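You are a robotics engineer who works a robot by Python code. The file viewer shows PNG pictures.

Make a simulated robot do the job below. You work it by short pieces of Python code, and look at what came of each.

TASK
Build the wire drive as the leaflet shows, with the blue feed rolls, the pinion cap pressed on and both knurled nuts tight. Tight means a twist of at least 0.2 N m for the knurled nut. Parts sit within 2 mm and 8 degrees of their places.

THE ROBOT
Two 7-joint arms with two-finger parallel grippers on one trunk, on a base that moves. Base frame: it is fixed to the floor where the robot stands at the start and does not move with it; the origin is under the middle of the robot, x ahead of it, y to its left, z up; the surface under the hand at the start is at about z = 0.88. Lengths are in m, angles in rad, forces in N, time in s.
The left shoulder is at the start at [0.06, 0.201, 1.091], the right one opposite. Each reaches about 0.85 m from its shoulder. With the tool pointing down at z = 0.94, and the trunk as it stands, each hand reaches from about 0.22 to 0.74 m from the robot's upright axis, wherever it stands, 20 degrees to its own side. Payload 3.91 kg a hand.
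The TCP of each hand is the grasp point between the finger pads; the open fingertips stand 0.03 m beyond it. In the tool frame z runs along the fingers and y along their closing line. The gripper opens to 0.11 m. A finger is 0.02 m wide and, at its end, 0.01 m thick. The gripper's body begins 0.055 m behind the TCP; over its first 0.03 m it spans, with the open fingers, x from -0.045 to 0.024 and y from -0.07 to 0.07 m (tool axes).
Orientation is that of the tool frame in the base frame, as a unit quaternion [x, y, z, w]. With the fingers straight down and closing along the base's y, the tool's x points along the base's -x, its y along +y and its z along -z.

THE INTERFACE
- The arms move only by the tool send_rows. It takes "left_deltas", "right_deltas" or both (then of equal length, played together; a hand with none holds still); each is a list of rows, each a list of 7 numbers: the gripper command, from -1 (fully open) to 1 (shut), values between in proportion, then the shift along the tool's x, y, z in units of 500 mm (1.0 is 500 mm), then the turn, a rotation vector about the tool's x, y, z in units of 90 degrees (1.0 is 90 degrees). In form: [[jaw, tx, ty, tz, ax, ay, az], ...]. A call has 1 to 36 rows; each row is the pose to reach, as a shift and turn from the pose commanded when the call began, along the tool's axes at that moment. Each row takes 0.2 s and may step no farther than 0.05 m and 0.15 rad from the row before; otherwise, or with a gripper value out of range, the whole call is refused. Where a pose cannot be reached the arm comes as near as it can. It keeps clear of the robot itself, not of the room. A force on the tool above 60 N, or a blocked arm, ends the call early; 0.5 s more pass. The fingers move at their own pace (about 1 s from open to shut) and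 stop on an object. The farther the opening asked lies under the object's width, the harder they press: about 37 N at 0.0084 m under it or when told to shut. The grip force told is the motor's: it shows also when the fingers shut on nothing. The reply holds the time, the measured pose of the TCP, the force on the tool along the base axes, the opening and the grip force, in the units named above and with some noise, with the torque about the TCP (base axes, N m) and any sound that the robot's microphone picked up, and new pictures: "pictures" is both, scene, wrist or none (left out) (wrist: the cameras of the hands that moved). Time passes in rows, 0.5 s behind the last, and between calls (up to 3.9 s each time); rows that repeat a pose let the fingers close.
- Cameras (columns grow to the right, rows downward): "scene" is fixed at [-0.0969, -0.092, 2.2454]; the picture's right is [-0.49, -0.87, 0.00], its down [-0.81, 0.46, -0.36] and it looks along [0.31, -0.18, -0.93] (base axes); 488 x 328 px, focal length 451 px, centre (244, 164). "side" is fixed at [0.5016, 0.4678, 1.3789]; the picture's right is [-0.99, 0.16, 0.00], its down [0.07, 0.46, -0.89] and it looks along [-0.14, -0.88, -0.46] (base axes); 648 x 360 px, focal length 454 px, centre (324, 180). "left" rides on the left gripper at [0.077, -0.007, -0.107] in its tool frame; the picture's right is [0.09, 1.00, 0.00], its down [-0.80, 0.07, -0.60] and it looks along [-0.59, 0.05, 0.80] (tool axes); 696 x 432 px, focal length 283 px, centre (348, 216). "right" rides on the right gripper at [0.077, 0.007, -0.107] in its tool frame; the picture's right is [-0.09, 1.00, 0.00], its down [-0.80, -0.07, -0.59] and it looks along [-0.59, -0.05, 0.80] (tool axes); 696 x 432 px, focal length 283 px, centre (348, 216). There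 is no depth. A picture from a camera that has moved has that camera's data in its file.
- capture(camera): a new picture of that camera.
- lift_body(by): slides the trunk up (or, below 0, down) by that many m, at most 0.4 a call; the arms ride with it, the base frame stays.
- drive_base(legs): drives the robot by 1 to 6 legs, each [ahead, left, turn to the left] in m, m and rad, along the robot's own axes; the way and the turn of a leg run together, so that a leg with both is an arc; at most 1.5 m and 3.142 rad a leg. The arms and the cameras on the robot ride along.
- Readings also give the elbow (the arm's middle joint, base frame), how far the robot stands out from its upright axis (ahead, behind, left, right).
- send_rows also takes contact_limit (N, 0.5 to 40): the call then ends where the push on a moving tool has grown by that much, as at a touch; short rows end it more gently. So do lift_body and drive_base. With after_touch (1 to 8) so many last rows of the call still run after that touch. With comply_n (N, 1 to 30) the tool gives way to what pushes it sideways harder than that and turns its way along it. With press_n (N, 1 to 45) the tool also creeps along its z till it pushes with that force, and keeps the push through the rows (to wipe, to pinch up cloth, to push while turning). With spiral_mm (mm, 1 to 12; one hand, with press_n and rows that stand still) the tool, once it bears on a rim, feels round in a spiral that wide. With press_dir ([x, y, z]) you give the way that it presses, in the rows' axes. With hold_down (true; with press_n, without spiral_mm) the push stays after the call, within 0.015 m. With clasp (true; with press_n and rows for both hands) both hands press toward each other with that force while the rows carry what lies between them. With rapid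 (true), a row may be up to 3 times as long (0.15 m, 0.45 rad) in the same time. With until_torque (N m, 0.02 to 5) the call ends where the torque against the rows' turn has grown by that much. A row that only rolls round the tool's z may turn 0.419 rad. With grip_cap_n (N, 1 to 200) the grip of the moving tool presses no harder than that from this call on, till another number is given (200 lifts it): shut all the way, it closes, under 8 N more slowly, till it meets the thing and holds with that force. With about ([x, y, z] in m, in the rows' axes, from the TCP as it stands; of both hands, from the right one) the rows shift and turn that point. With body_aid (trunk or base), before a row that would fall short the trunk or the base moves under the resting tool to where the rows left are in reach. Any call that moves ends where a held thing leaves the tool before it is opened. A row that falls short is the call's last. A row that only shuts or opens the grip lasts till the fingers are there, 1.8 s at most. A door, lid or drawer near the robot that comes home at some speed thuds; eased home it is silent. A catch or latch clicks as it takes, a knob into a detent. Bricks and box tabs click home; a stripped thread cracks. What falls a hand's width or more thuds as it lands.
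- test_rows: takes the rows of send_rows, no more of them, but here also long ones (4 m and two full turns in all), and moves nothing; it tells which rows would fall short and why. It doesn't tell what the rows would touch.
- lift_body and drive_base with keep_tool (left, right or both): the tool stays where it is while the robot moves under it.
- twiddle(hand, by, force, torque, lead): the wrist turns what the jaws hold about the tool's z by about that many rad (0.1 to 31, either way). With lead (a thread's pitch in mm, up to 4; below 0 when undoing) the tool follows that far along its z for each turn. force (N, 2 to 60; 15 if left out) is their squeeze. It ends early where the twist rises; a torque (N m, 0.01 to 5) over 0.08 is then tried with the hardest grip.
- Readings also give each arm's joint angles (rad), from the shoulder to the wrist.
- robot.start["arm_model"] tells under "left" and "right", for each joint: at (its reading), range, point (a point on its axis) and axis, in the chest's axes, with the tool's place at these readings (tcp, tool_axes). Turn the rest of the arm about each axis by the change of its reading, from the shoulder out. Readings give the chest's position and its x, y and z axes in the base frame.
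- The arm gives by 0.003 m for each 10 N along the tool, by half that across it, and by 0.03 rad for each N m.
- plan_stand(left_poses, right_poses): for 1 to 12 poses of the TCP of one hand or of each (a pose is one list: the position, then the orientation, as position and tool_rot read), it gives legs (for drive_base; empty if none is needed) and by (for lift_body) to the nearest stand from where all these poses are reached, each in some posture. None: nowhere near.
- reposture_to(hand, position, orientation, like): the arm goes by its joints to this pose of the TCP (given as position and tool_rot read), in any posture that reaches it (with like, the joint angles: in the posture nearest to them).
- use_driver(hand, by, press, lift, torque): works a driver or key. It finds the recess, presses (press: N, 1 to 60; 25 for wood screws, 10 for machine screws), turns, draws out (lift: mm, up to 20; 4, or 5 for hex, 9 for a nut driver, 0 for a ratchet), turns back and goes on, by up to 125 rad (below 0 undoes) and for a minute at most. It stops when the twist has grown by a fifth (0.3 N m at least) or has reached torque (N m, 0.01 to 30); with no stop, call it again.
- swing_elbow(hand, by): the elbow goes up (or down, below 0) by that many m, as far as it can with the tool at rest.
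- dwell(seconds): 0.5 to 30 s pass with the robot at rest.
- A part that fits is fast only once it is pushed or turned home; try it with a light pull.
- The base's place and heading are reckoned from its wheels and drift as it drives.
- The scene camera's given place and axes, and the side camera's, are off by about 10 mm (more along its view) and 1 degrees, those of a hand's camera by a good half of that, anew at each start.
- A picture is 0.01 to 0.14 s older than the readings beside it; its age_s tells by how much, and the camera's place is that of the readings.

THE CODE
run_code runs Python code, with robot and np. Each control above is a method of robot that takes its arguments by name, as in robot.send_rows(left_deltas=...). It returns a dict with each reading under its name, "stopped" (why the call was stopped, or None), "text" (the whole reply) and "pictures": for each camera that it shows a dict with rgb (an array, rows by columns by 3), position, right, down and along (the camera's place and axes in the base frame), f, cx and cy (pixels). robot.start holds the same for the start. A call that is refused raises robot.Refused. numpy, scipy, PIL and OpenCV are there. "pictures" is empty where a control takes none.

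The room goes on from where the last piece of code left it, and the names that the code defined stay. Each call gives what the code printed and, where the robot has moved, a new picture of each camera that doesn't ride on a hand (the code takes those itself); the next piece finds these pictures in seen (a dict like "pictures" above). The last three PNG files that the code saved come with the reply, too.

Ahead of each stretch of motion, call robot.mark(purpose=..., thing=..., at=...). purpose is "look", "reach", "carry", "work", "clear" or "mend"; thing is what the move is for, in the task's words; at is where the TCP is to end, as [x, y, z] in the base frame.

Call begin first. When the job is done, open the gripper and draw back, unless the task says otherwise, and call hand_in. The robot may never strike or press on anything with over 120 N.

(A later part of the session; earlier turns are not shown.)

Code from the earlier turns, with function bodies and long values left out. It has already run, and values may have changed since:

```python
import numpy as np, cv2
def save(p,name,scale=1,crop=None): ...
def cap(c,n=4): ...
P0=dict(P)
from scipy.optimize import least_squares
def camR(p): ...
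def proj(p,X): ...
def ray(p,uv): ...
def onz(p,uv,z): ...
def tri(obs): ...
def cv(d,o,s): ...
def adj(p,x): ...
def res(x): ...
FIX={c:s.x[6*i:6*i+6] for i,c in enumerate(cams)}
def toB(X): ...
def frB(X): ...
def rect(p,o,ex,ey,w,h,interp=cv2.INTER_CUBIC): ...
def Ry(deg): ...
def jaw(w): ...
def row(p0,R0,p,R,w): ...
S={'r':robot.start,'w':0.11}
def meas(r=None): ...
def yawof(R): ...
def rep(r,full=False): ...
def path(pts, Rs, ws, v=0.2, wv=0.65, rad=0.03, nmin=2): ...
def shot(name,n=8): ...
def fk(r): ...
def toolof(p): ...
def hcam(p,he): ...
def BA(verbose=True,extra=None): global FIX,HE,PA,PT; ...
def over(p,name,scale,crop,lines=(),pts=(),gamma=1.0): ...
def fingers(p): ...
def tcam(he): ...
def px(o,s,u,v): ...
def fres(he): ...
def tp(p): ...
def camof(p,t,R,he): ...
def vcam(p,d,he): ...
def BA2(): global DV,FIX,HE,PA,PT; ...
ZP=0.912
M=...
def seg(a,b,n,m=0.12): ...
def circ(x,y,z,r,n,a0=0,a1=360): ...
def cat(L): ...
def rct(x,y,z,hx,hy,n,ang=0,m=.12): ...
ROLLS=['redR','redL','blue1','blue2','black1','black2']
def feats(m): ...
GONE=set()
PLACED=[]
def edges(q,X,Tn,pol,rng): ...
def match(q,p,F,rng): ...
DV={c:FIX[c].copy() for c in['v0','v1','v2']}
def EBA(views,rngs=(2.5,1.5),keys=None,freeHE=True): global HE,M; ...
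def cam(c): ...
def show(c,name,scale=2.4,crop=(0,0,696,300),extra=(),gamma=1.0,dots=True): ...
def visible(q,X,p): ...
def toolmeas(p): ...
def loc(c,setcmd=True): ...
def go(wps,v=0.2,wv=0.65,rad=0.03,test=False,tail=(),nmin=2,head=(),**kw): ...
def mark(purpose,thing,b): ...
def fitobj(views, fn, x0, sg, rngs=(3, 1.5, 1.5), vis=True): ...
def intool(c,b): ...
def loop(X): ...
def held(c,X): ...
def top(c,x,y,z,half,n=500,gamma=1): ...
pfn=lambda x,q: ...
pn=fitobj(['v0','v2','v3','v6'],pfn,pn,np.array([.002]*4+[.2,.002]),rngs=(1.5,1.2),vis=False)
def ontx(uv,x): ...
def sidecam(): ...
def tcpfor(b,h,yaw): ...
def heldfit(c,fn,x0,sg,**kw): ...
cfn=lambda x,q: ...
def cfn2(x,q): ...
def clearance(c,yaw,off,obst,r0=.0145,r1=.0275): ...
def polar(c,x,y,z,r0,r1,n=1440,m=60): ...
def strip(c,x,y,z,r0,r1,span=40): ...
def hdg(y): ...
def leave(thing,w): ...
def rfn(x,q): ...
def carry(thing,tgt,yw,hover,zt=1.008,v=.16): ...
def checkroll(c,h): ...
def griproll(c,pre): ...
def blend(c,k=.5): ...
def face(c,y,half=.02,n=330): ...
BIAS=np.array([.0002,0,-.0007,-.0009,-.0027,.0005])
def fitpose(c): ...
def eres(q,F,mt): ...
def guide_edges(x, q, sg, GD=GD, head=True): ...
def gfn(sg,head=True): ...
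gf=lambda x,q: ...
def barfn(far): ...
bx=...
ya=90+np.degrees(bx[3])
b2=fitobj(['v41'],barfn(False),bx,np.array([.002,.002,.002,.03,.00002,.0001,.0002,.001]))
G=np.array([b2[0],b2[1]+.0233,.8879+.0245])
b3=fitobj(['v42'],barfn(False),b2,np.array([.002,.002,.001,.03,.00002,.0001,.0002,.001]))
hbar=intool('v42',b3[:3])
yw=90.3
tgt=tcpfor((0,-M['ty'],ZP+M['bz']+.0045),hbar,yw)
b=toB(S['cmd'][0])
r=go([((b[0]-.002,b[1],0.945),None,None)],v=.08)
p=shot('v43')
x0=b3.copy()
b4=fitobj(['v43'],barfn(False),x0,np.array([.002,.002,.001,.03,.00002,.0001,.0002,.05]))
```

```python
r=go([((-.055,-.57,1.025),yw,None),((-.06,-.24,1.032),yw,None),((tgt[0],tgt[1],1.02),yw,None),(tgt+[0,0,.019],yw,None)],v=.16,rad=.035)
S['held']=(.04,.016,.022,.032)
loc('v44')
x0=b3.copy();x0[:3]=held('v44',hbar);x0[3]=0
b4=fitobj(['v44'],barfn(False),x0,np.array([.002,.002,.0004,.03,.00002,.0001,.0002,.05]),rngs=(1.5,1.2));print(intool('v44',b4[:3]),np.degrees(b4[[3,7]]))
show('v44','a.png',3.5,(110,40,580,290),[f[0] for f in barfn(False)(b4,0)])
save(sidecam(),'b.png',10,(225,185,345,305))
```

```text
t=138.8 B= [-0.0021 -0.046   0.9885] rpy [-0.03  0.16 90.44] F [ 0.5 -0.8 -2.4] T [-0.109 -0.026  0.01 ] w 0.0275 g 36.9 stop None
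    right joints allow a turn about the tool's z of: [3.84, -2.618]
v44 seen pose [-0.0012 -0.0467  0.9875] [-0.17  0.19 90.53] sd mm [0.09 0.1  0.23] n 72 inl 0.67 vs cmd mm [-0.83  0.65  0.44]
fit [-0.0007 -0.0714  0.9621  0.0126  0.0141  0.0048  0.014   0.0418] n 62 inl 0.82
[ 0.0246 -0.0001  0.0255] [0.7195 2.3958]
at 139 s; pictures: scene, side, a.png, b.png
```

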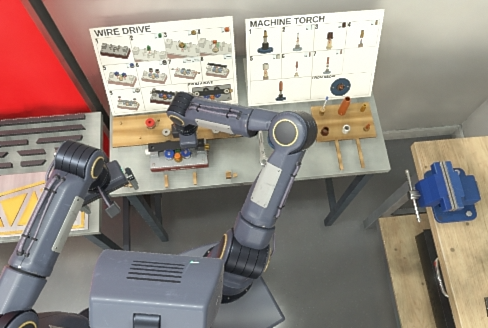

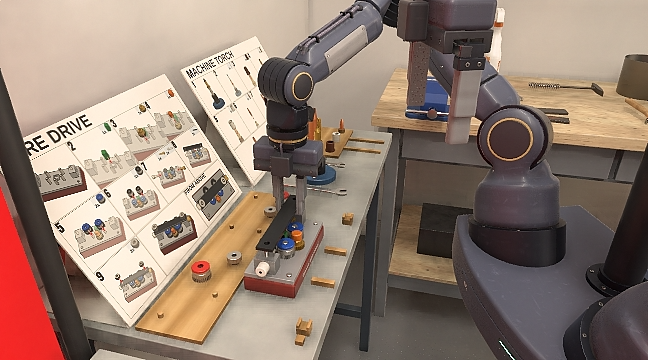

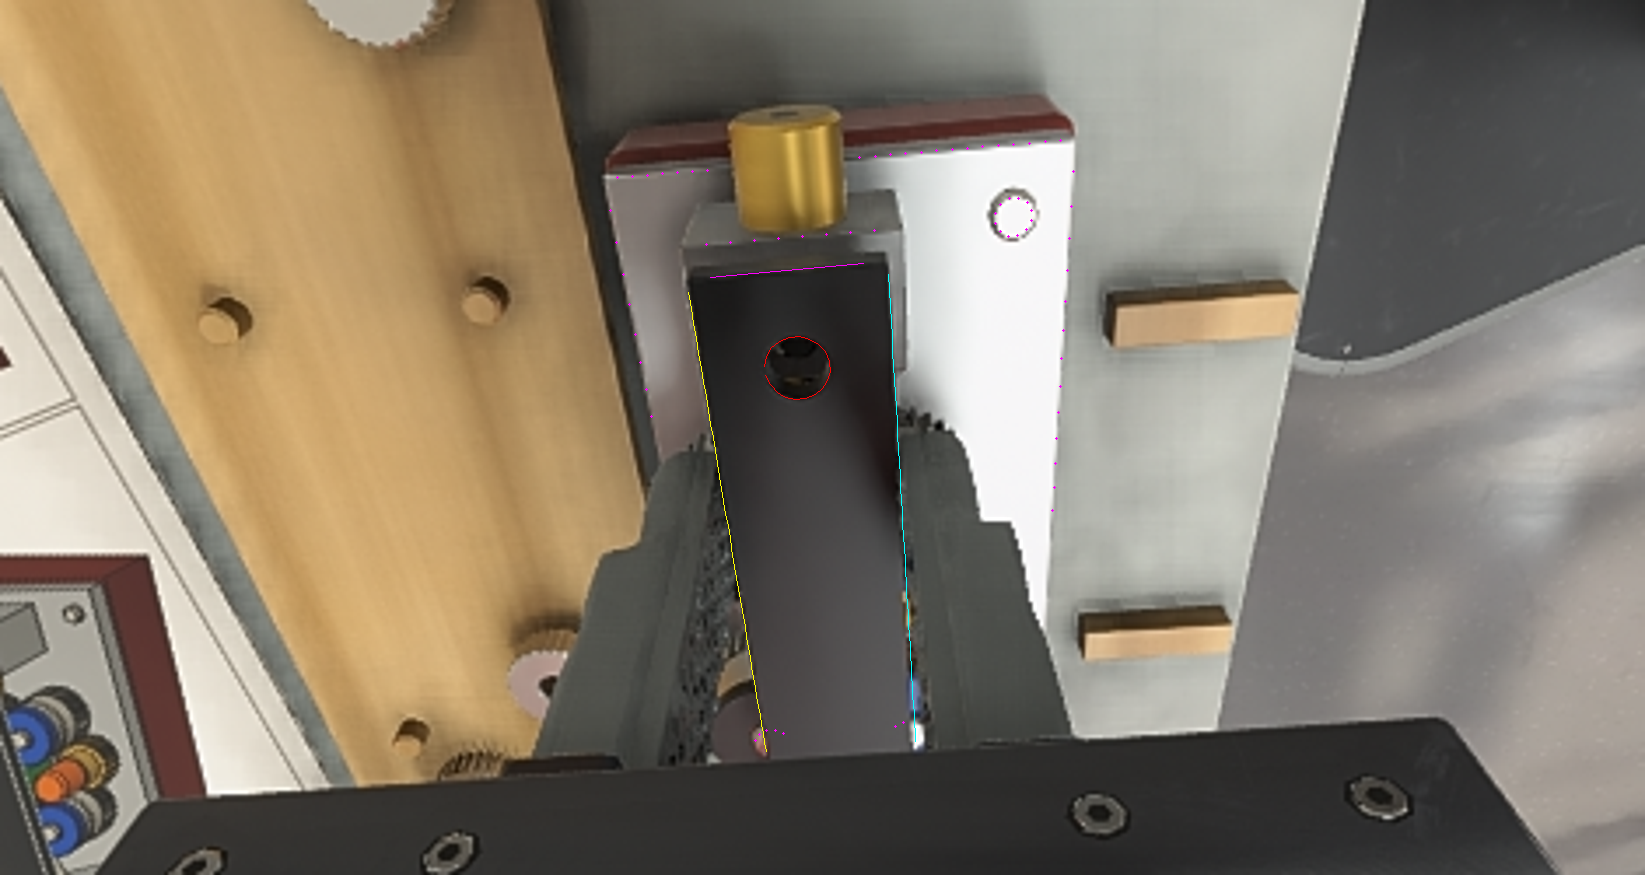

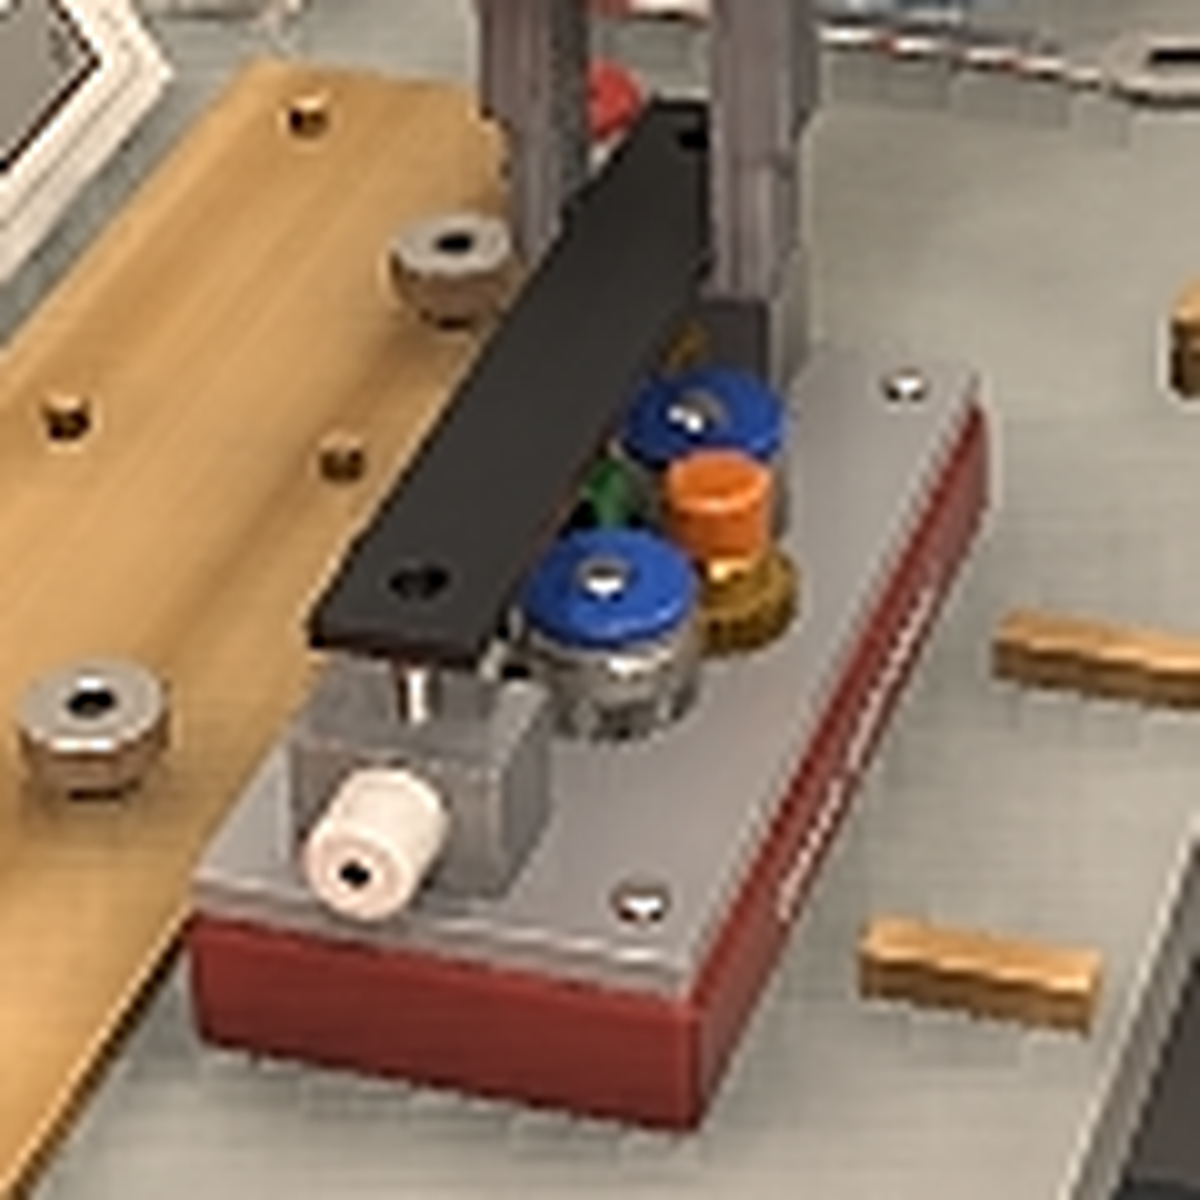

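```python
MP=dict(studR=(0,-M['ty'],ZP+M['tz']),studL=(0,M['ty'],ZP+M['tz']),scR=(M['cx'],-M['cy'],ZP+M['cz']),scL=(M['cx'],M['cy'],ZP+M['cz']),green=(M['greenx'],M['greeny'],M['gz']),pinion=pn[:3])
for n_ in ROLLS: MP[n_]=(M[n_+'x'],M[n_+'y'],M['rz'])
for n_ in['nut1','nut2']: MP[n_]=(M[n_+'x'],M[n_+'y'],M['nz'])
so=cv(dict(redR=(926,134),nut1=(843,239),blue1=(761,331),black1=(648,219),blue2=(513,385),pinion=(763,146),nut2=(588,561),redL=(353,635),black2=(256,871),scR=(1158,339),scL=(972,698),green=(698,406)),(150,175),7)
s=least_squares(lambda x:np.r_[x/.012,np.ravel([proj(adj(P0['side'],x),frB(MP[k]))-so[k] for k in so])/.25],FIX['side'],loss='soft_l1',x_scale=.001);FIX['side']=s.x;print(s.x,s.fun[6:].std())
sd=sidecam()
print('far hole',toB(onz(sd,px((225,185),10,421,580),.962)),'nut2',toB(onz(sd,px((225,185),10,91,702),M['nz'])),MP['nut2'])
print('stud',proj(sd,frB((0,M['ty'],.945)))*10-[2250,1850])
```

```text
[ 0.0017 -0.0065  0.0076  0.0045  0.0131  0.0067] 0.8216797911488557
far hole [0.     0.0673 0.962 ] nut2 [0.076  0.0369 0.9001] (np.float64(0.07596785096026804), np.float64(0.03691886201220886), np.float64(0.9001314543618112))
stud [415.5909 683.4784]
at 139 s; pictures: none, as the robot has not moved
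```

```python
_cam=cam
EXT={}
def cam(c): return EXT[c] if c in EXT else _cam(c)
EXT['sd']=sd
def barfn2(x,q):
    a=np.array([-np.sin(x[3]),np.cos(x[3]),x[4]]);n=np.array([np.cos(x[3]),np.sin(x[3]),0]);c=np.array(x[:3]);hw_=.014;e=.0137;L=2*M['ty'];dz=np.array([0,0,-x[5]])
    if 'T' in q: return [circ(*c,.0048,20)+(0,),seg(c-a*e+n*hw_,c+a*.012+n*hw_,14,.02)+(0,),seg(c-a*e-n*hw_,c+a*.012-n*hw_,14,.02)+(0,),seg(c-a*e-n*hw_+dz,c-a*e+n*hw_+dz,8)+(0,)]
    return [circ(*(c+a*L),.0048,14)+(0,),seg(c+a*.045+n*hw_,c+a*.135+n*hw_,25)+(0,),seg(c+a*.06-n*hw_+dz,c+a*.13-n*hw_+dz,15)+(0,),seg(c+a*(L+e)-n*hw_+dz,c+a*(L+e)+n*hw_+dz,10)+(0,),seg(c-a*e+n*.002,c-a*e+n*hw_,6)+(0,)]
b5=fitobj(['v44','sd'],barfn2,(-.0007,-.0714,.9621,.008,.02,.0045),np.array([.002,.002,.002,.03,.05,.001]),rngs=(1.5,1.2,1),vis=False);print(np.degrees(b5[3:5]),intool('v44',b5[:3]))
over(sd,'b.png',12,(240,185,320,275),[frB(f[0]) for f in barfn2(b5,sd)]+[frB(loop(rct(0,.072,ZP+M['bz'],M['bx'],.0117,2,0,0)[0]))],gamma=.7);None
```

```text
fit [-0.0008 -0.072   0.9637  0.0049  0.0087  0.0057] n 119 inl 0.87
[0.2808 0.4965] [ 0.0252 -0.      0.024 ]
at 139 s; pictures: b.png
```

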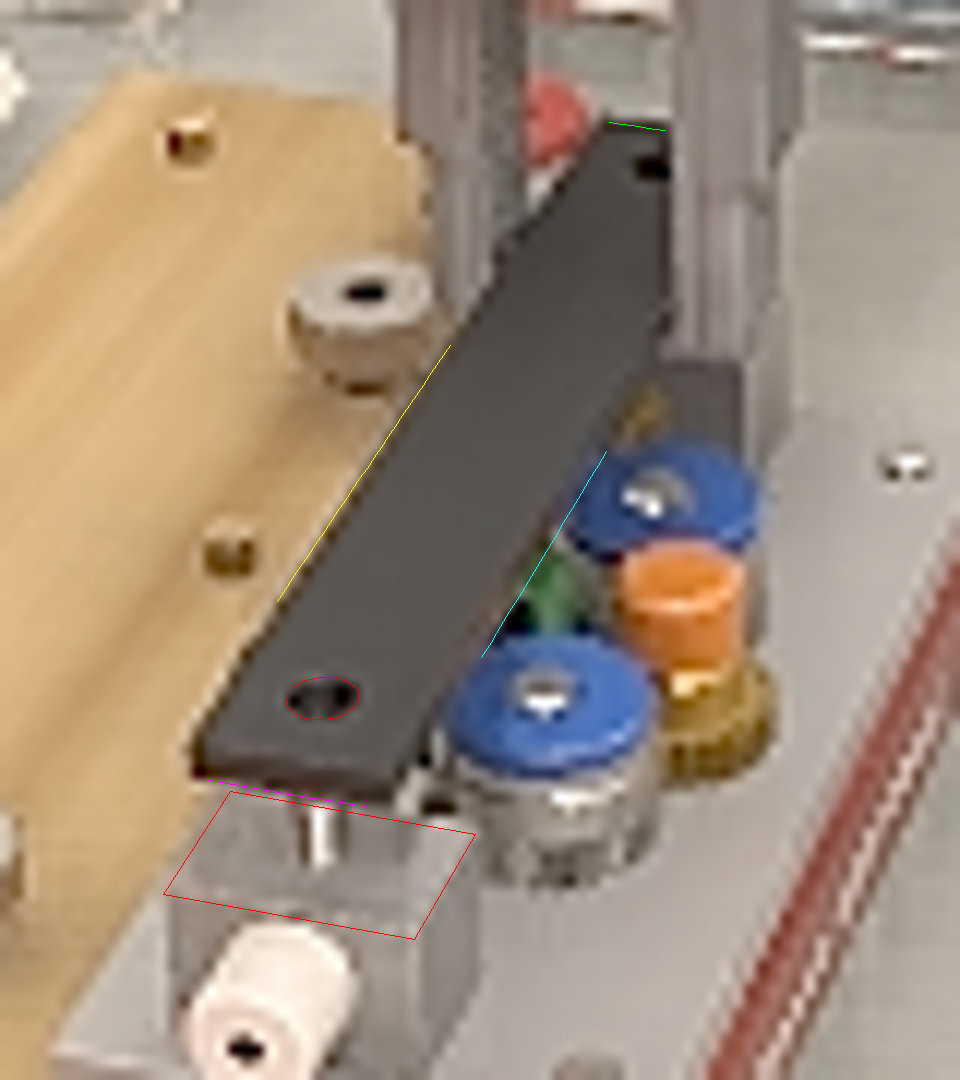

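```python
b=toB(S['cmd'][0]);tgt=np.array([b[0]+.0008,b[1],.9672]);yw=90.28
r=go([(tgt+[0,0,.017],yw,None),(tgt+[0,0,-.002],yw,None)],v=0.009,rad=.001,contact_limit=3.5)
loc('v45',False)
show('v45','a.png',3.5,(110,40,580,290))
save(sidecam(),'b.png',10,(225,185,345,305))
```

```text
t=142.2 B= [-0.002  -0.0464  0.9688] rpy [ 0.19 -0.13 90.03] F [ 0.   0.2 -2.6] T [-0.098  0.001  0.01 ] w 0.0275 g 37.2 stop stopped in row 14 (right hand): the force on the tool changed by as much as was asked; the commanded pose now lies on the row's line, as far along as the tool got
    right joints allow a turn about the tool's z of: [4.712, -2.618] | stopped in row 14 (right hand): the force on the tool changed by as much as was asked; the commanded pose now lies on the row's line, as far along as the tool got
v45 seen pose [-0.0001 -0.0468  0.9686] [-0.05 -0.13 90.11] sd mm [0.07 0.08 0.16] n 80 inl 0.79 vs cmd mm None
at 142 s; pictures: scene, side, a.png, b.png
```

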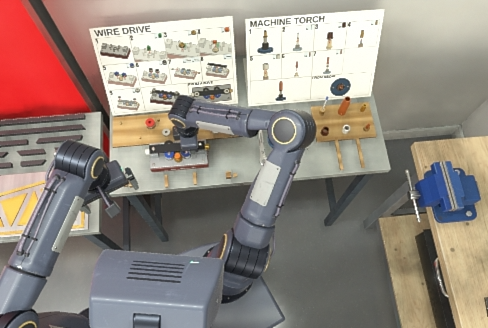

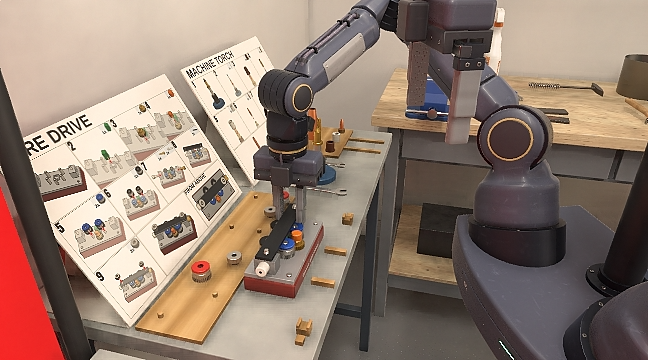

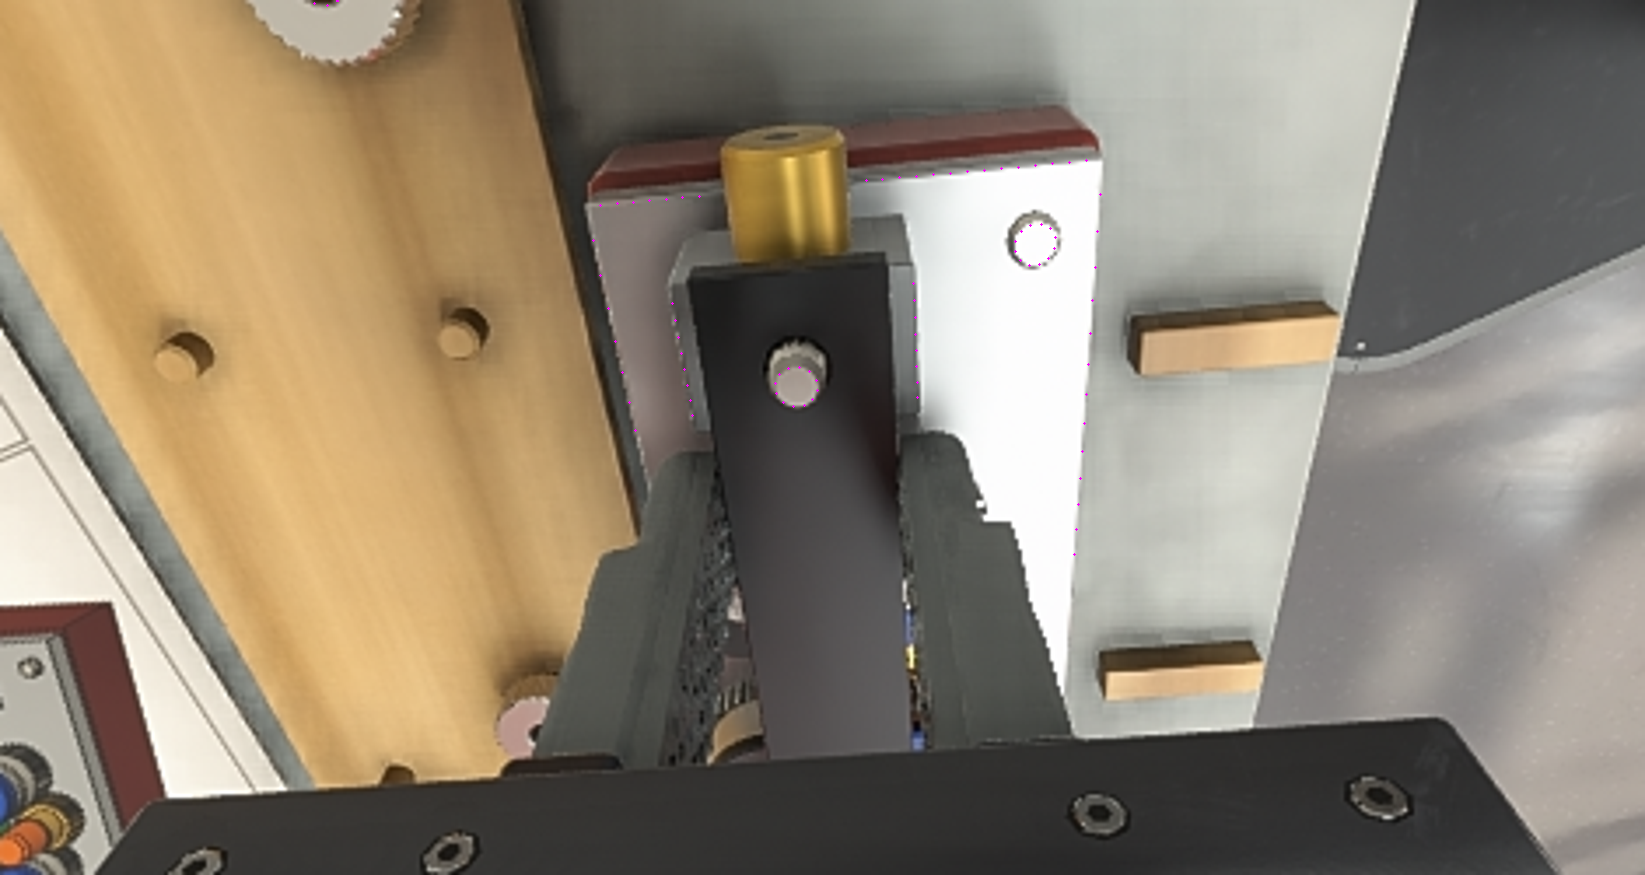

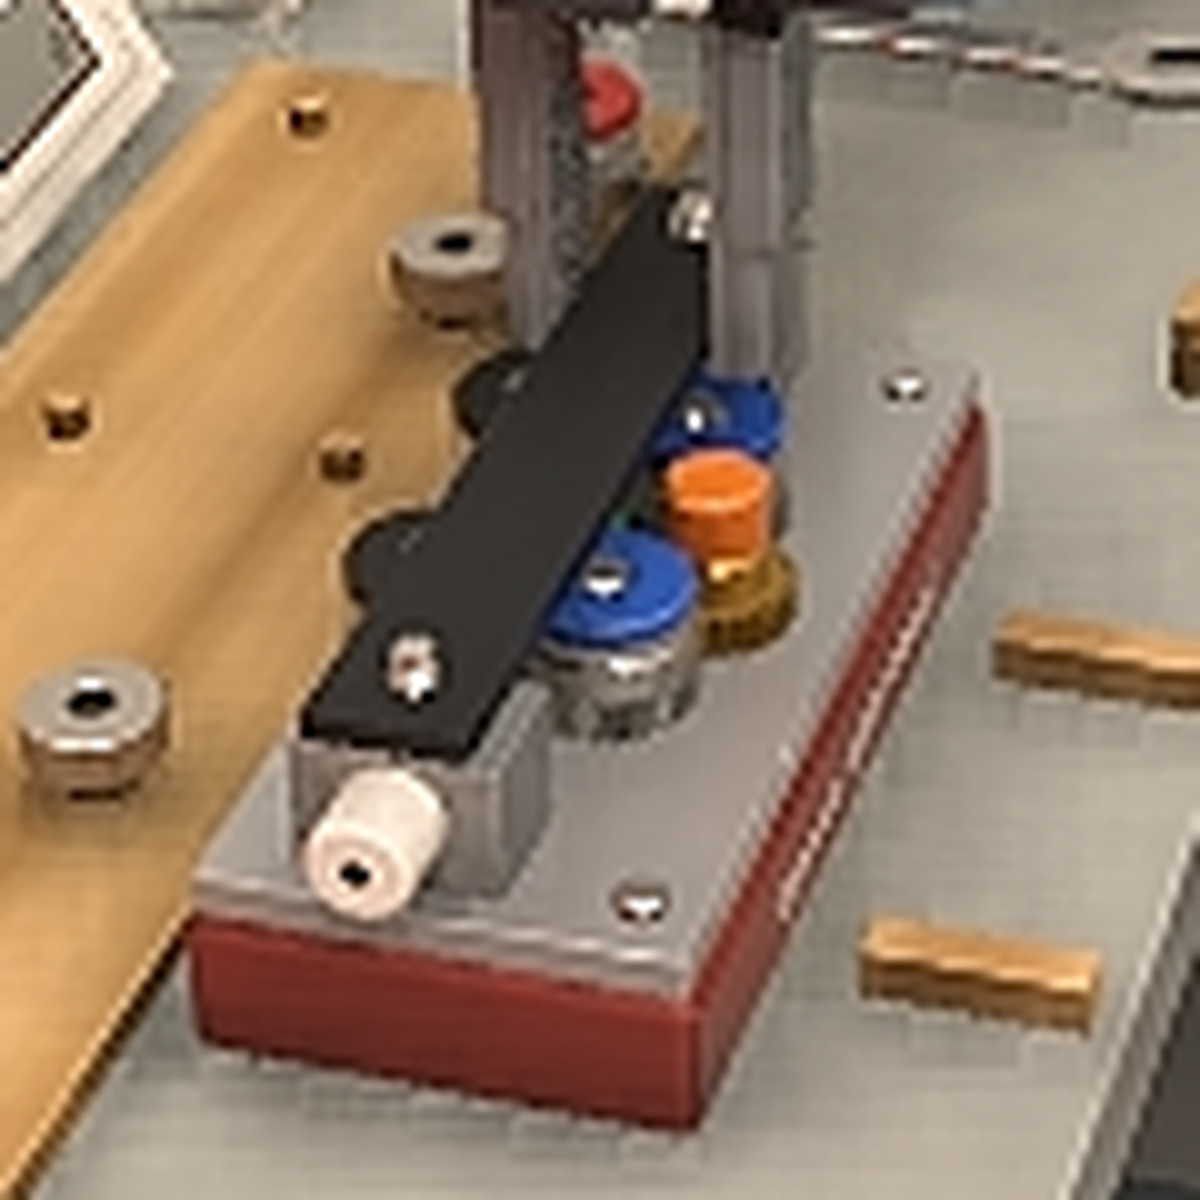

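```python
S['cmd']=cam('v45')['T'];b=toB(S['cmd'][0])+[0,0,-.001];mark('clear','black bar',b)
r=go([(b,None,None)],v=.02,tail=(.036,.036));S['held']=None
PLACED.append((0,0,(.0155,.087),ZP+.025,ZP+.033))
n='nut1';ya=90;G=np.array([M[n+'x'],M[n+'y'],.9222]);mark('reach','first knurled nut',G)
r=go([((b[0],b[1],1.005),None,0.036),((G[0],G[1],1.0),ya,0.038),((G[0],G[1],0.938),ya,0.038)],v=0.15,rad=.025)
loc('v46',False)
nfn=lambda x,q:[circ(x[0],x[1],x[2],M['nh'],20)+(-1,),circ(x[0],x[1],x[2],x[3],48)+(2,)]
nx=fitobj(['v46','v39','v7'],nfn,(G[0],G[1],M['nz'],.0128),np.array([.002,.002,.0003,.001]))
show('v46','a.png',2.4,extra=[loop(f[0]) for f in nfn(nx,0)])
```

```text
t=143.5 B= [-0.0016 -0.0463  0.9684] rpy [ 0.1  -0.06 90.03] F [-0.6  0.2  3.3] T [0.026 0.066 0.05 ] w 0.0365 g 0.0 stop None
    right joints allow a turn about the tool's z of: [4.712, -2.618]
t=145.9 B= [ 0.068  -0.124   0.9358] rpy [ 0.19 -0.13 90.03] F [-0.4  0.4  0.5] T [ 0.027  0.012 -0.01 ] w 0.0365 g 0.2 stop None
    right joints allow a turn about the tool's z of: [5.061, -2.269]
v46 seen pose [ 0.0698 -0.1241  0.9356] [ 0.02 -0.19 90.05] sd mm [0.06 0.09 0.17] n 65 inl 0.8 vs cmd mm [-0.16 -0.32 -2.45]
fit [ 0.0701 -0.1237  0.9     0.0122] n 144 inl 0.78
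at 146 s; pictures: scene, side, a.png
```

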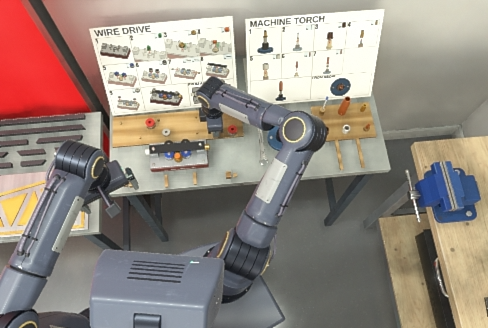

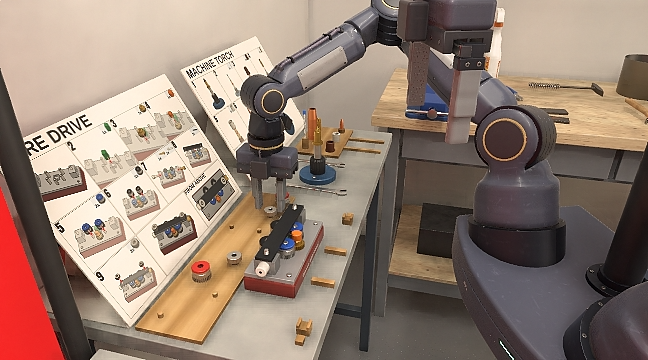

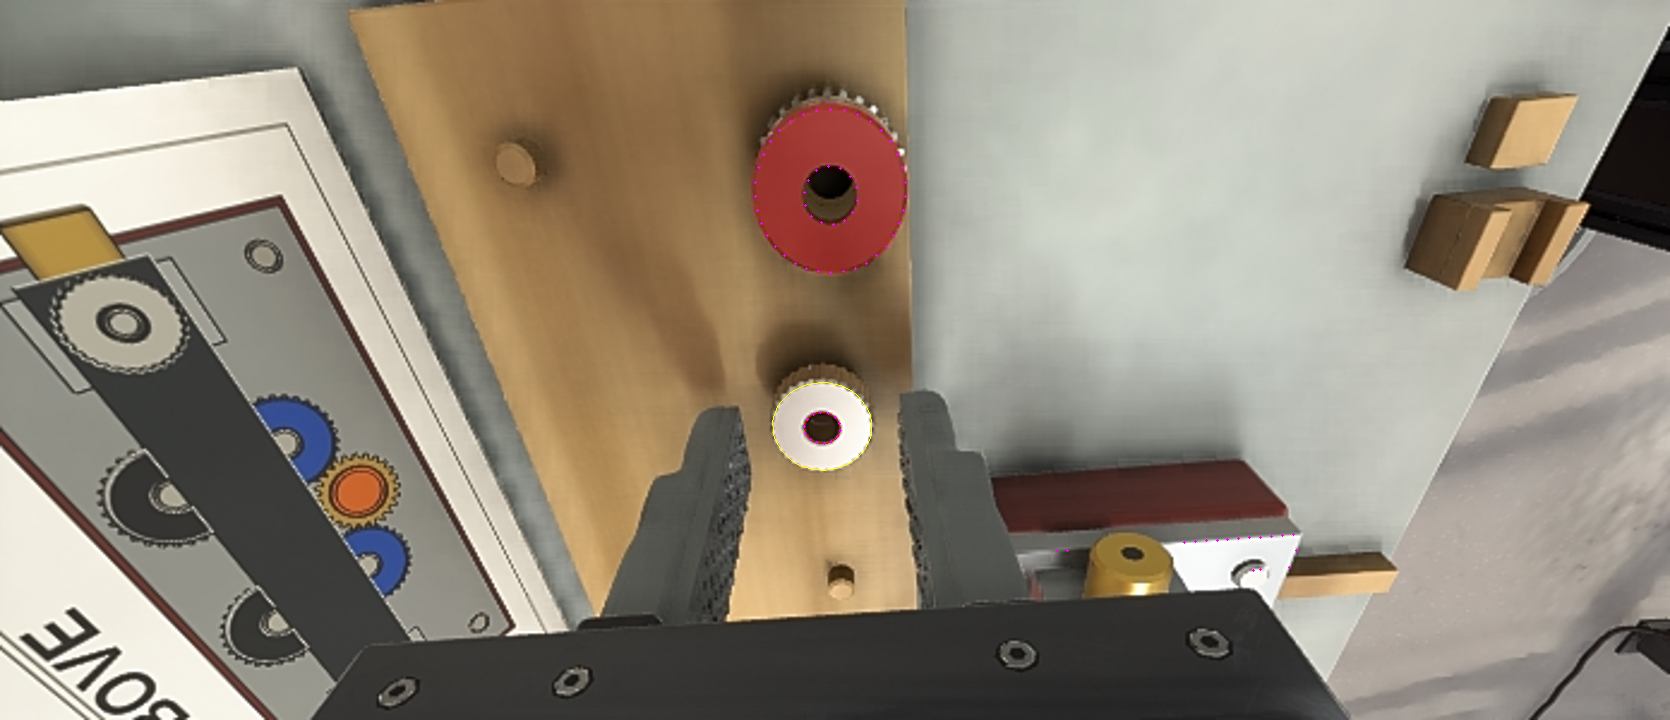

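```python
blend('v46',.8)
G=np.array([nx[0],nx[1],.9232])
r=go([(G,ya,0.038)],v=0.05,tail=(0,0,0,0))
S['held']=(.015,.015,.02,.04);GONE.add(n)
loc('v47',False)
x=heldfit('v47',nfn,nx,[.002,.002,.0001,.0001]);hn=intool('v47',x[:3]);print(hn)
show('v47','a.png',7,(280,135,410,235),[loop(f[0]) for f in nfn(x,0)],gamma=.8,dots=False)
sd=sidecam();save(sd,'b.png',8,(225,185,345,305))
```

```text
t=148.4 B= [ 0.0689 -0.1248  0.9243] rpy [ 0.38  0.16 89.93] F [0.1 0.4 0.4] T [-0.031 -0.003  0.   ] w 0.0241 g 36.9 stop None
    right joints allow a turn about the tool's z of: [5.061, -2.269]
v47 seen pose [ 0.0705 -0.1238  0.9234] [ 0.15  0.2  89.99] sd mm [0.07 0.1  0.22] n 43 inl 0.86 vs cmd mm [ 0.42 -0.11  0.22]
fit [ 0.0706 -0.1243  0.9     0.0122] n 46 inl 0.83
[ 0.0004 -0.0002  0.0234]
at 148 s; pictures: scene, side, a.png, b.png
```

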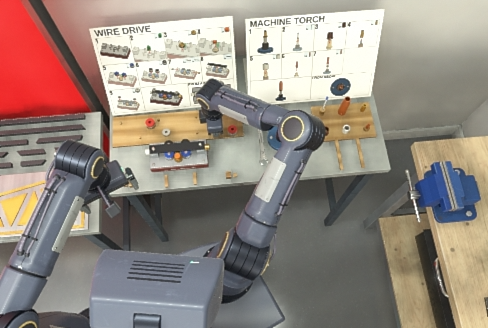

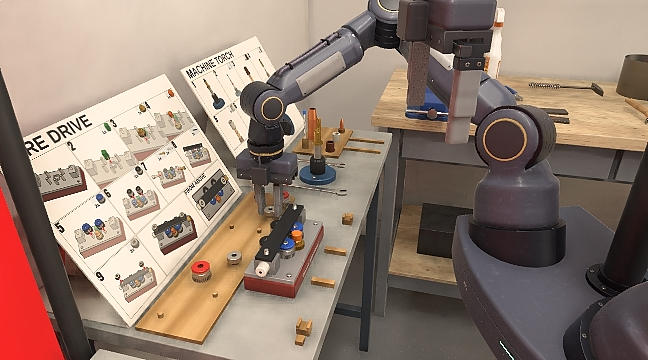

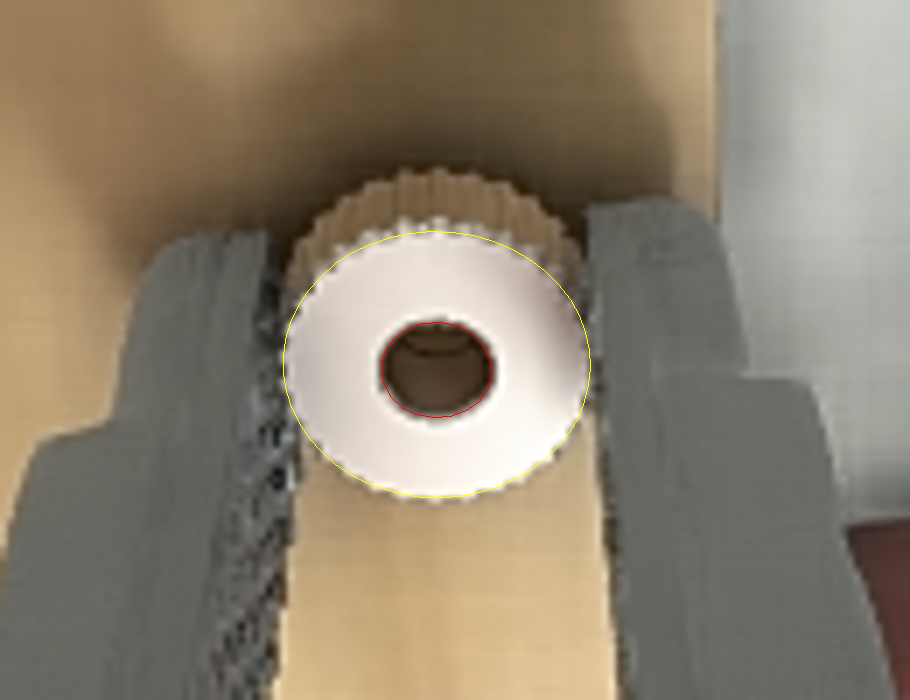

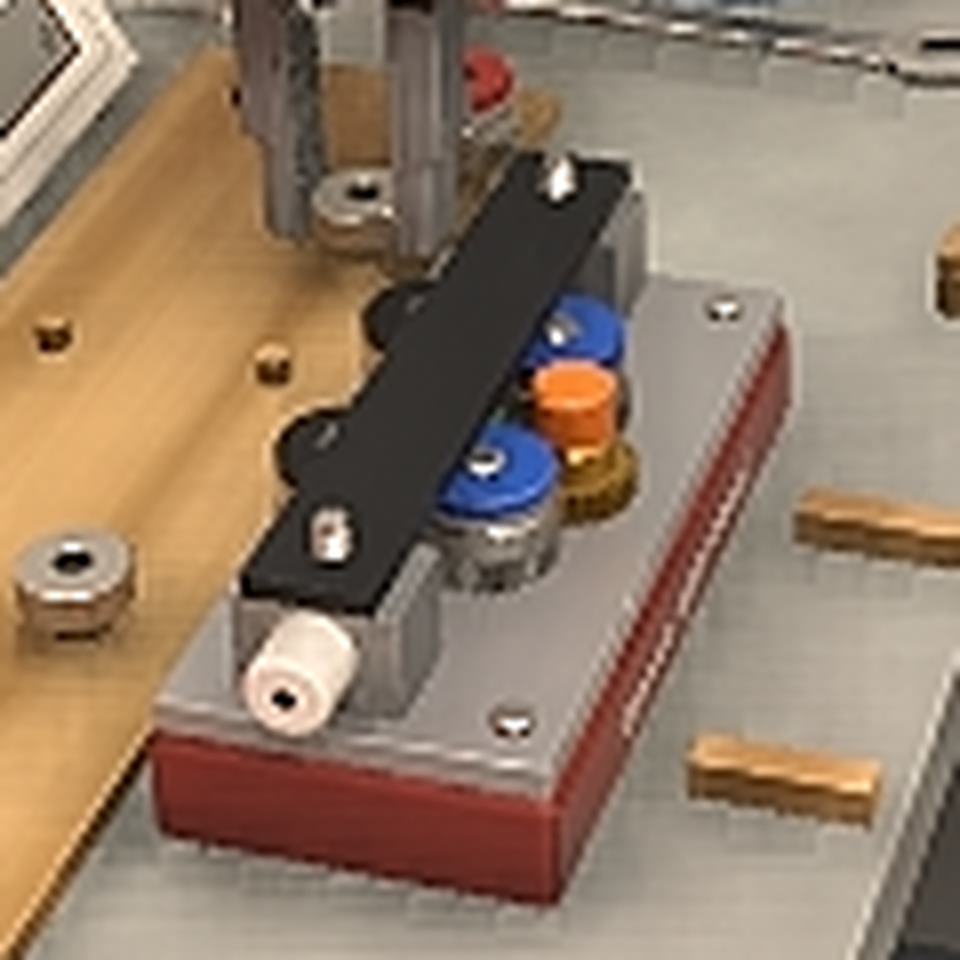

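```python
HN=M['nz']-.8846;ZBAR=.9433
yw=90;tgt=tcpfor((0,-M['ty'],ZBAR+HN),hn,yw);print(tgt)
blend('v47')
carry('first knurled nut',tgt,yw,.0125,zt=1.016,v=.14)
loc('v48')
c0=held('v48',hn);x=heldfit('v48',nfn,np.r_[c0,nx[3]],[.002,.002,.0001,.0001]);print(intool('v48',x[:3]))
show('v48','a.png',3.5,(110,0,580,260),[loop(f[0]) for f in nfn(x,0)])
```

```text
[-0.0002 -0.0714  0.9823]
t=151.5 B= [-0.0008 -0.0715  0.9952] rpy [ 0.28  0.23 89.93] F [-0.4 -0.7  0. ] T [ 0.011 -0.05   0.01 ] w 0.0241 g 36.6 stop None
    right joints allow a turn about the tool's z of: [3.84, -2.618]
v48 seen pose [-0.0003 -0.0717  0.9942] [ 0.11  0.22 89.99] sd mm [0.11 0.16 0.35] n 54 inl 0.76 vs cmd mm [-0.13 -0.29 -0.54]
fit [-0.0002 -0.0721  0.9708  0.0122] n 46 inl 0.85
[ 0.0003 -0.0002  0.0234]
at 151 s; pictures: scene, side, a.png
```

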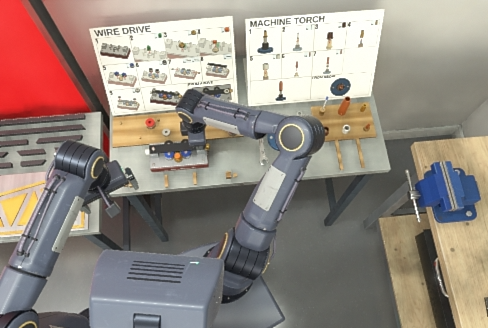

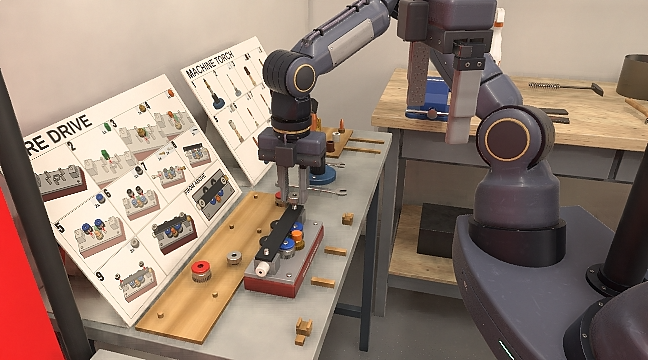

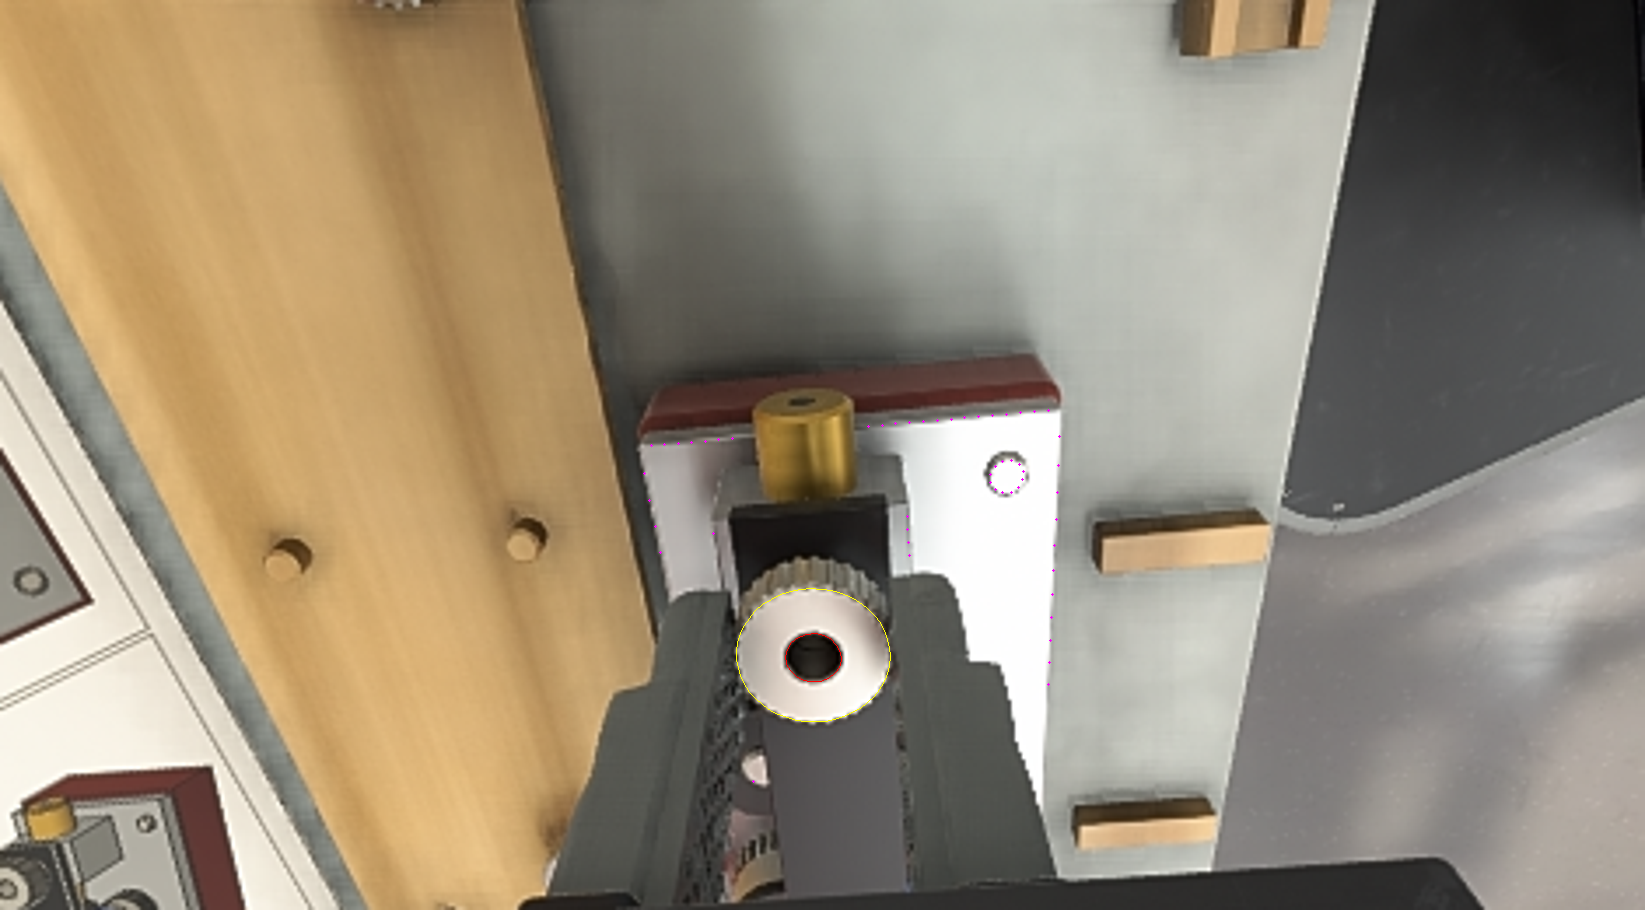

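```python
blend('v48',.8)
r=go([(tgt+[0,0,.0105],yw,None),(tgt+[0,0,-.001],yw,None)],v=0.007,rad=.001,contact_limit=4)
loc('v49')
print('nut bottom',held('v49',hn+[0,0,HN]))
```

```text
t=153.8 B= [-0.0015 -0.0713  0.9894] rpy [-0.06 -0.1  90.09] F [-0.4  1.2  0.6] T [0.018 0.008 0.01 ] w 0.0241 g 37.2 stop stopped in row 9 (right hand): the force on the tool changed by as much as was asked; the commanded pose now lies on the row's line, as far along as the tool got
    right joints allow a turn about the tool's z of: [3.84, -2.618] | stopped in row 9 (right hand): the force on the tool changed by as much as was asked; the commanded pose now lies on the row's line, as far along as the tool got
v49 seen pose [-0.0003 -0.071   0.9883] [-0.12 -0.03 90.11] sd mm [0.11 0.17 0.39] n 51 inl 0.69 vs cmd mm None
nut bottom [-0.     -0.0714  0.9493]
at 154 s; pictures: scene, side
```

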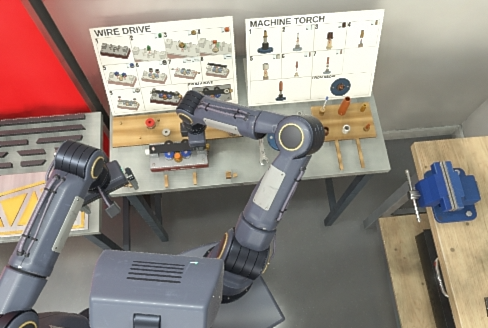

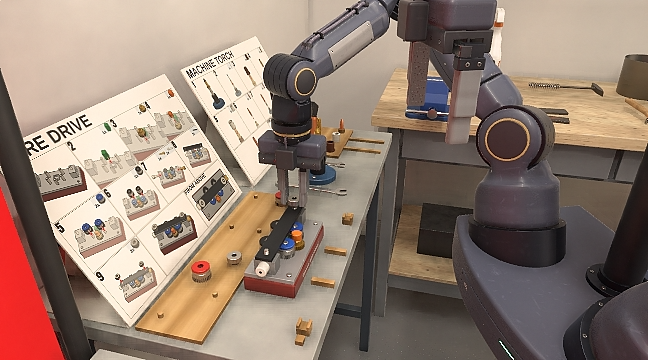

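```python
def roll(by,step=.3,w=0,**kw):
    N=int(np.ceil(abs(by)/step))+1;a=np.r_[.5,np.ones(N-2),.5].cumsum();a=a/a[-1]*by
    r=robot.send_rows(right_deltas=[[jaw(w),0,0,0,0,0,float(t/(np.pi/2))] for t in a],**kw);S['w']=w;S['cmd']=None;rep(r);return r
mark('work','first knurled nut',tgt)
r=roll(3.6,press_n=4,until_torque=0.3)
loc('v50')
print('nut bottom',held('v50',hn+[0,0,HN]))
c0=held('v50',hn);x=heldfit('v50',nfn,np.r_[c0,nx[3]],[.002,.002,.0001,.0001]);print(intool('v50',x[:3]))
show('v50','a.png',3.5,(110,0,580,260),[loop(f[0]) for f in nfn(x,0)])
```

```text
t=156.8 B= [-0.0003 -0.0747  0.9876] rpy [  -0.04   -0.11 -116.52] F [-1.8 -5.4  3. ] T [-0.196 -0.075  0.   ] w 0.0241 g 37.2 stop None
    right joints allow a turn about the tool's z of: [0.349, -6.283]
v50 seen pose [-0.0007 -0.0721  0.9875] [   0.16   -0.15 -116.37] sd mm [0.11 0.18 0.2 ] n 84 inl 0.65 vs cmd mm None
nut bottom [-0.0007 -0.0718  0.9486]
fit [-0.0006 -0.0715  0.9641  0.0124] n 47 inl 0.66
[ 0.0006 -0.0002  0.0234]
at 157 s; pictures: scene, side, a.png
```

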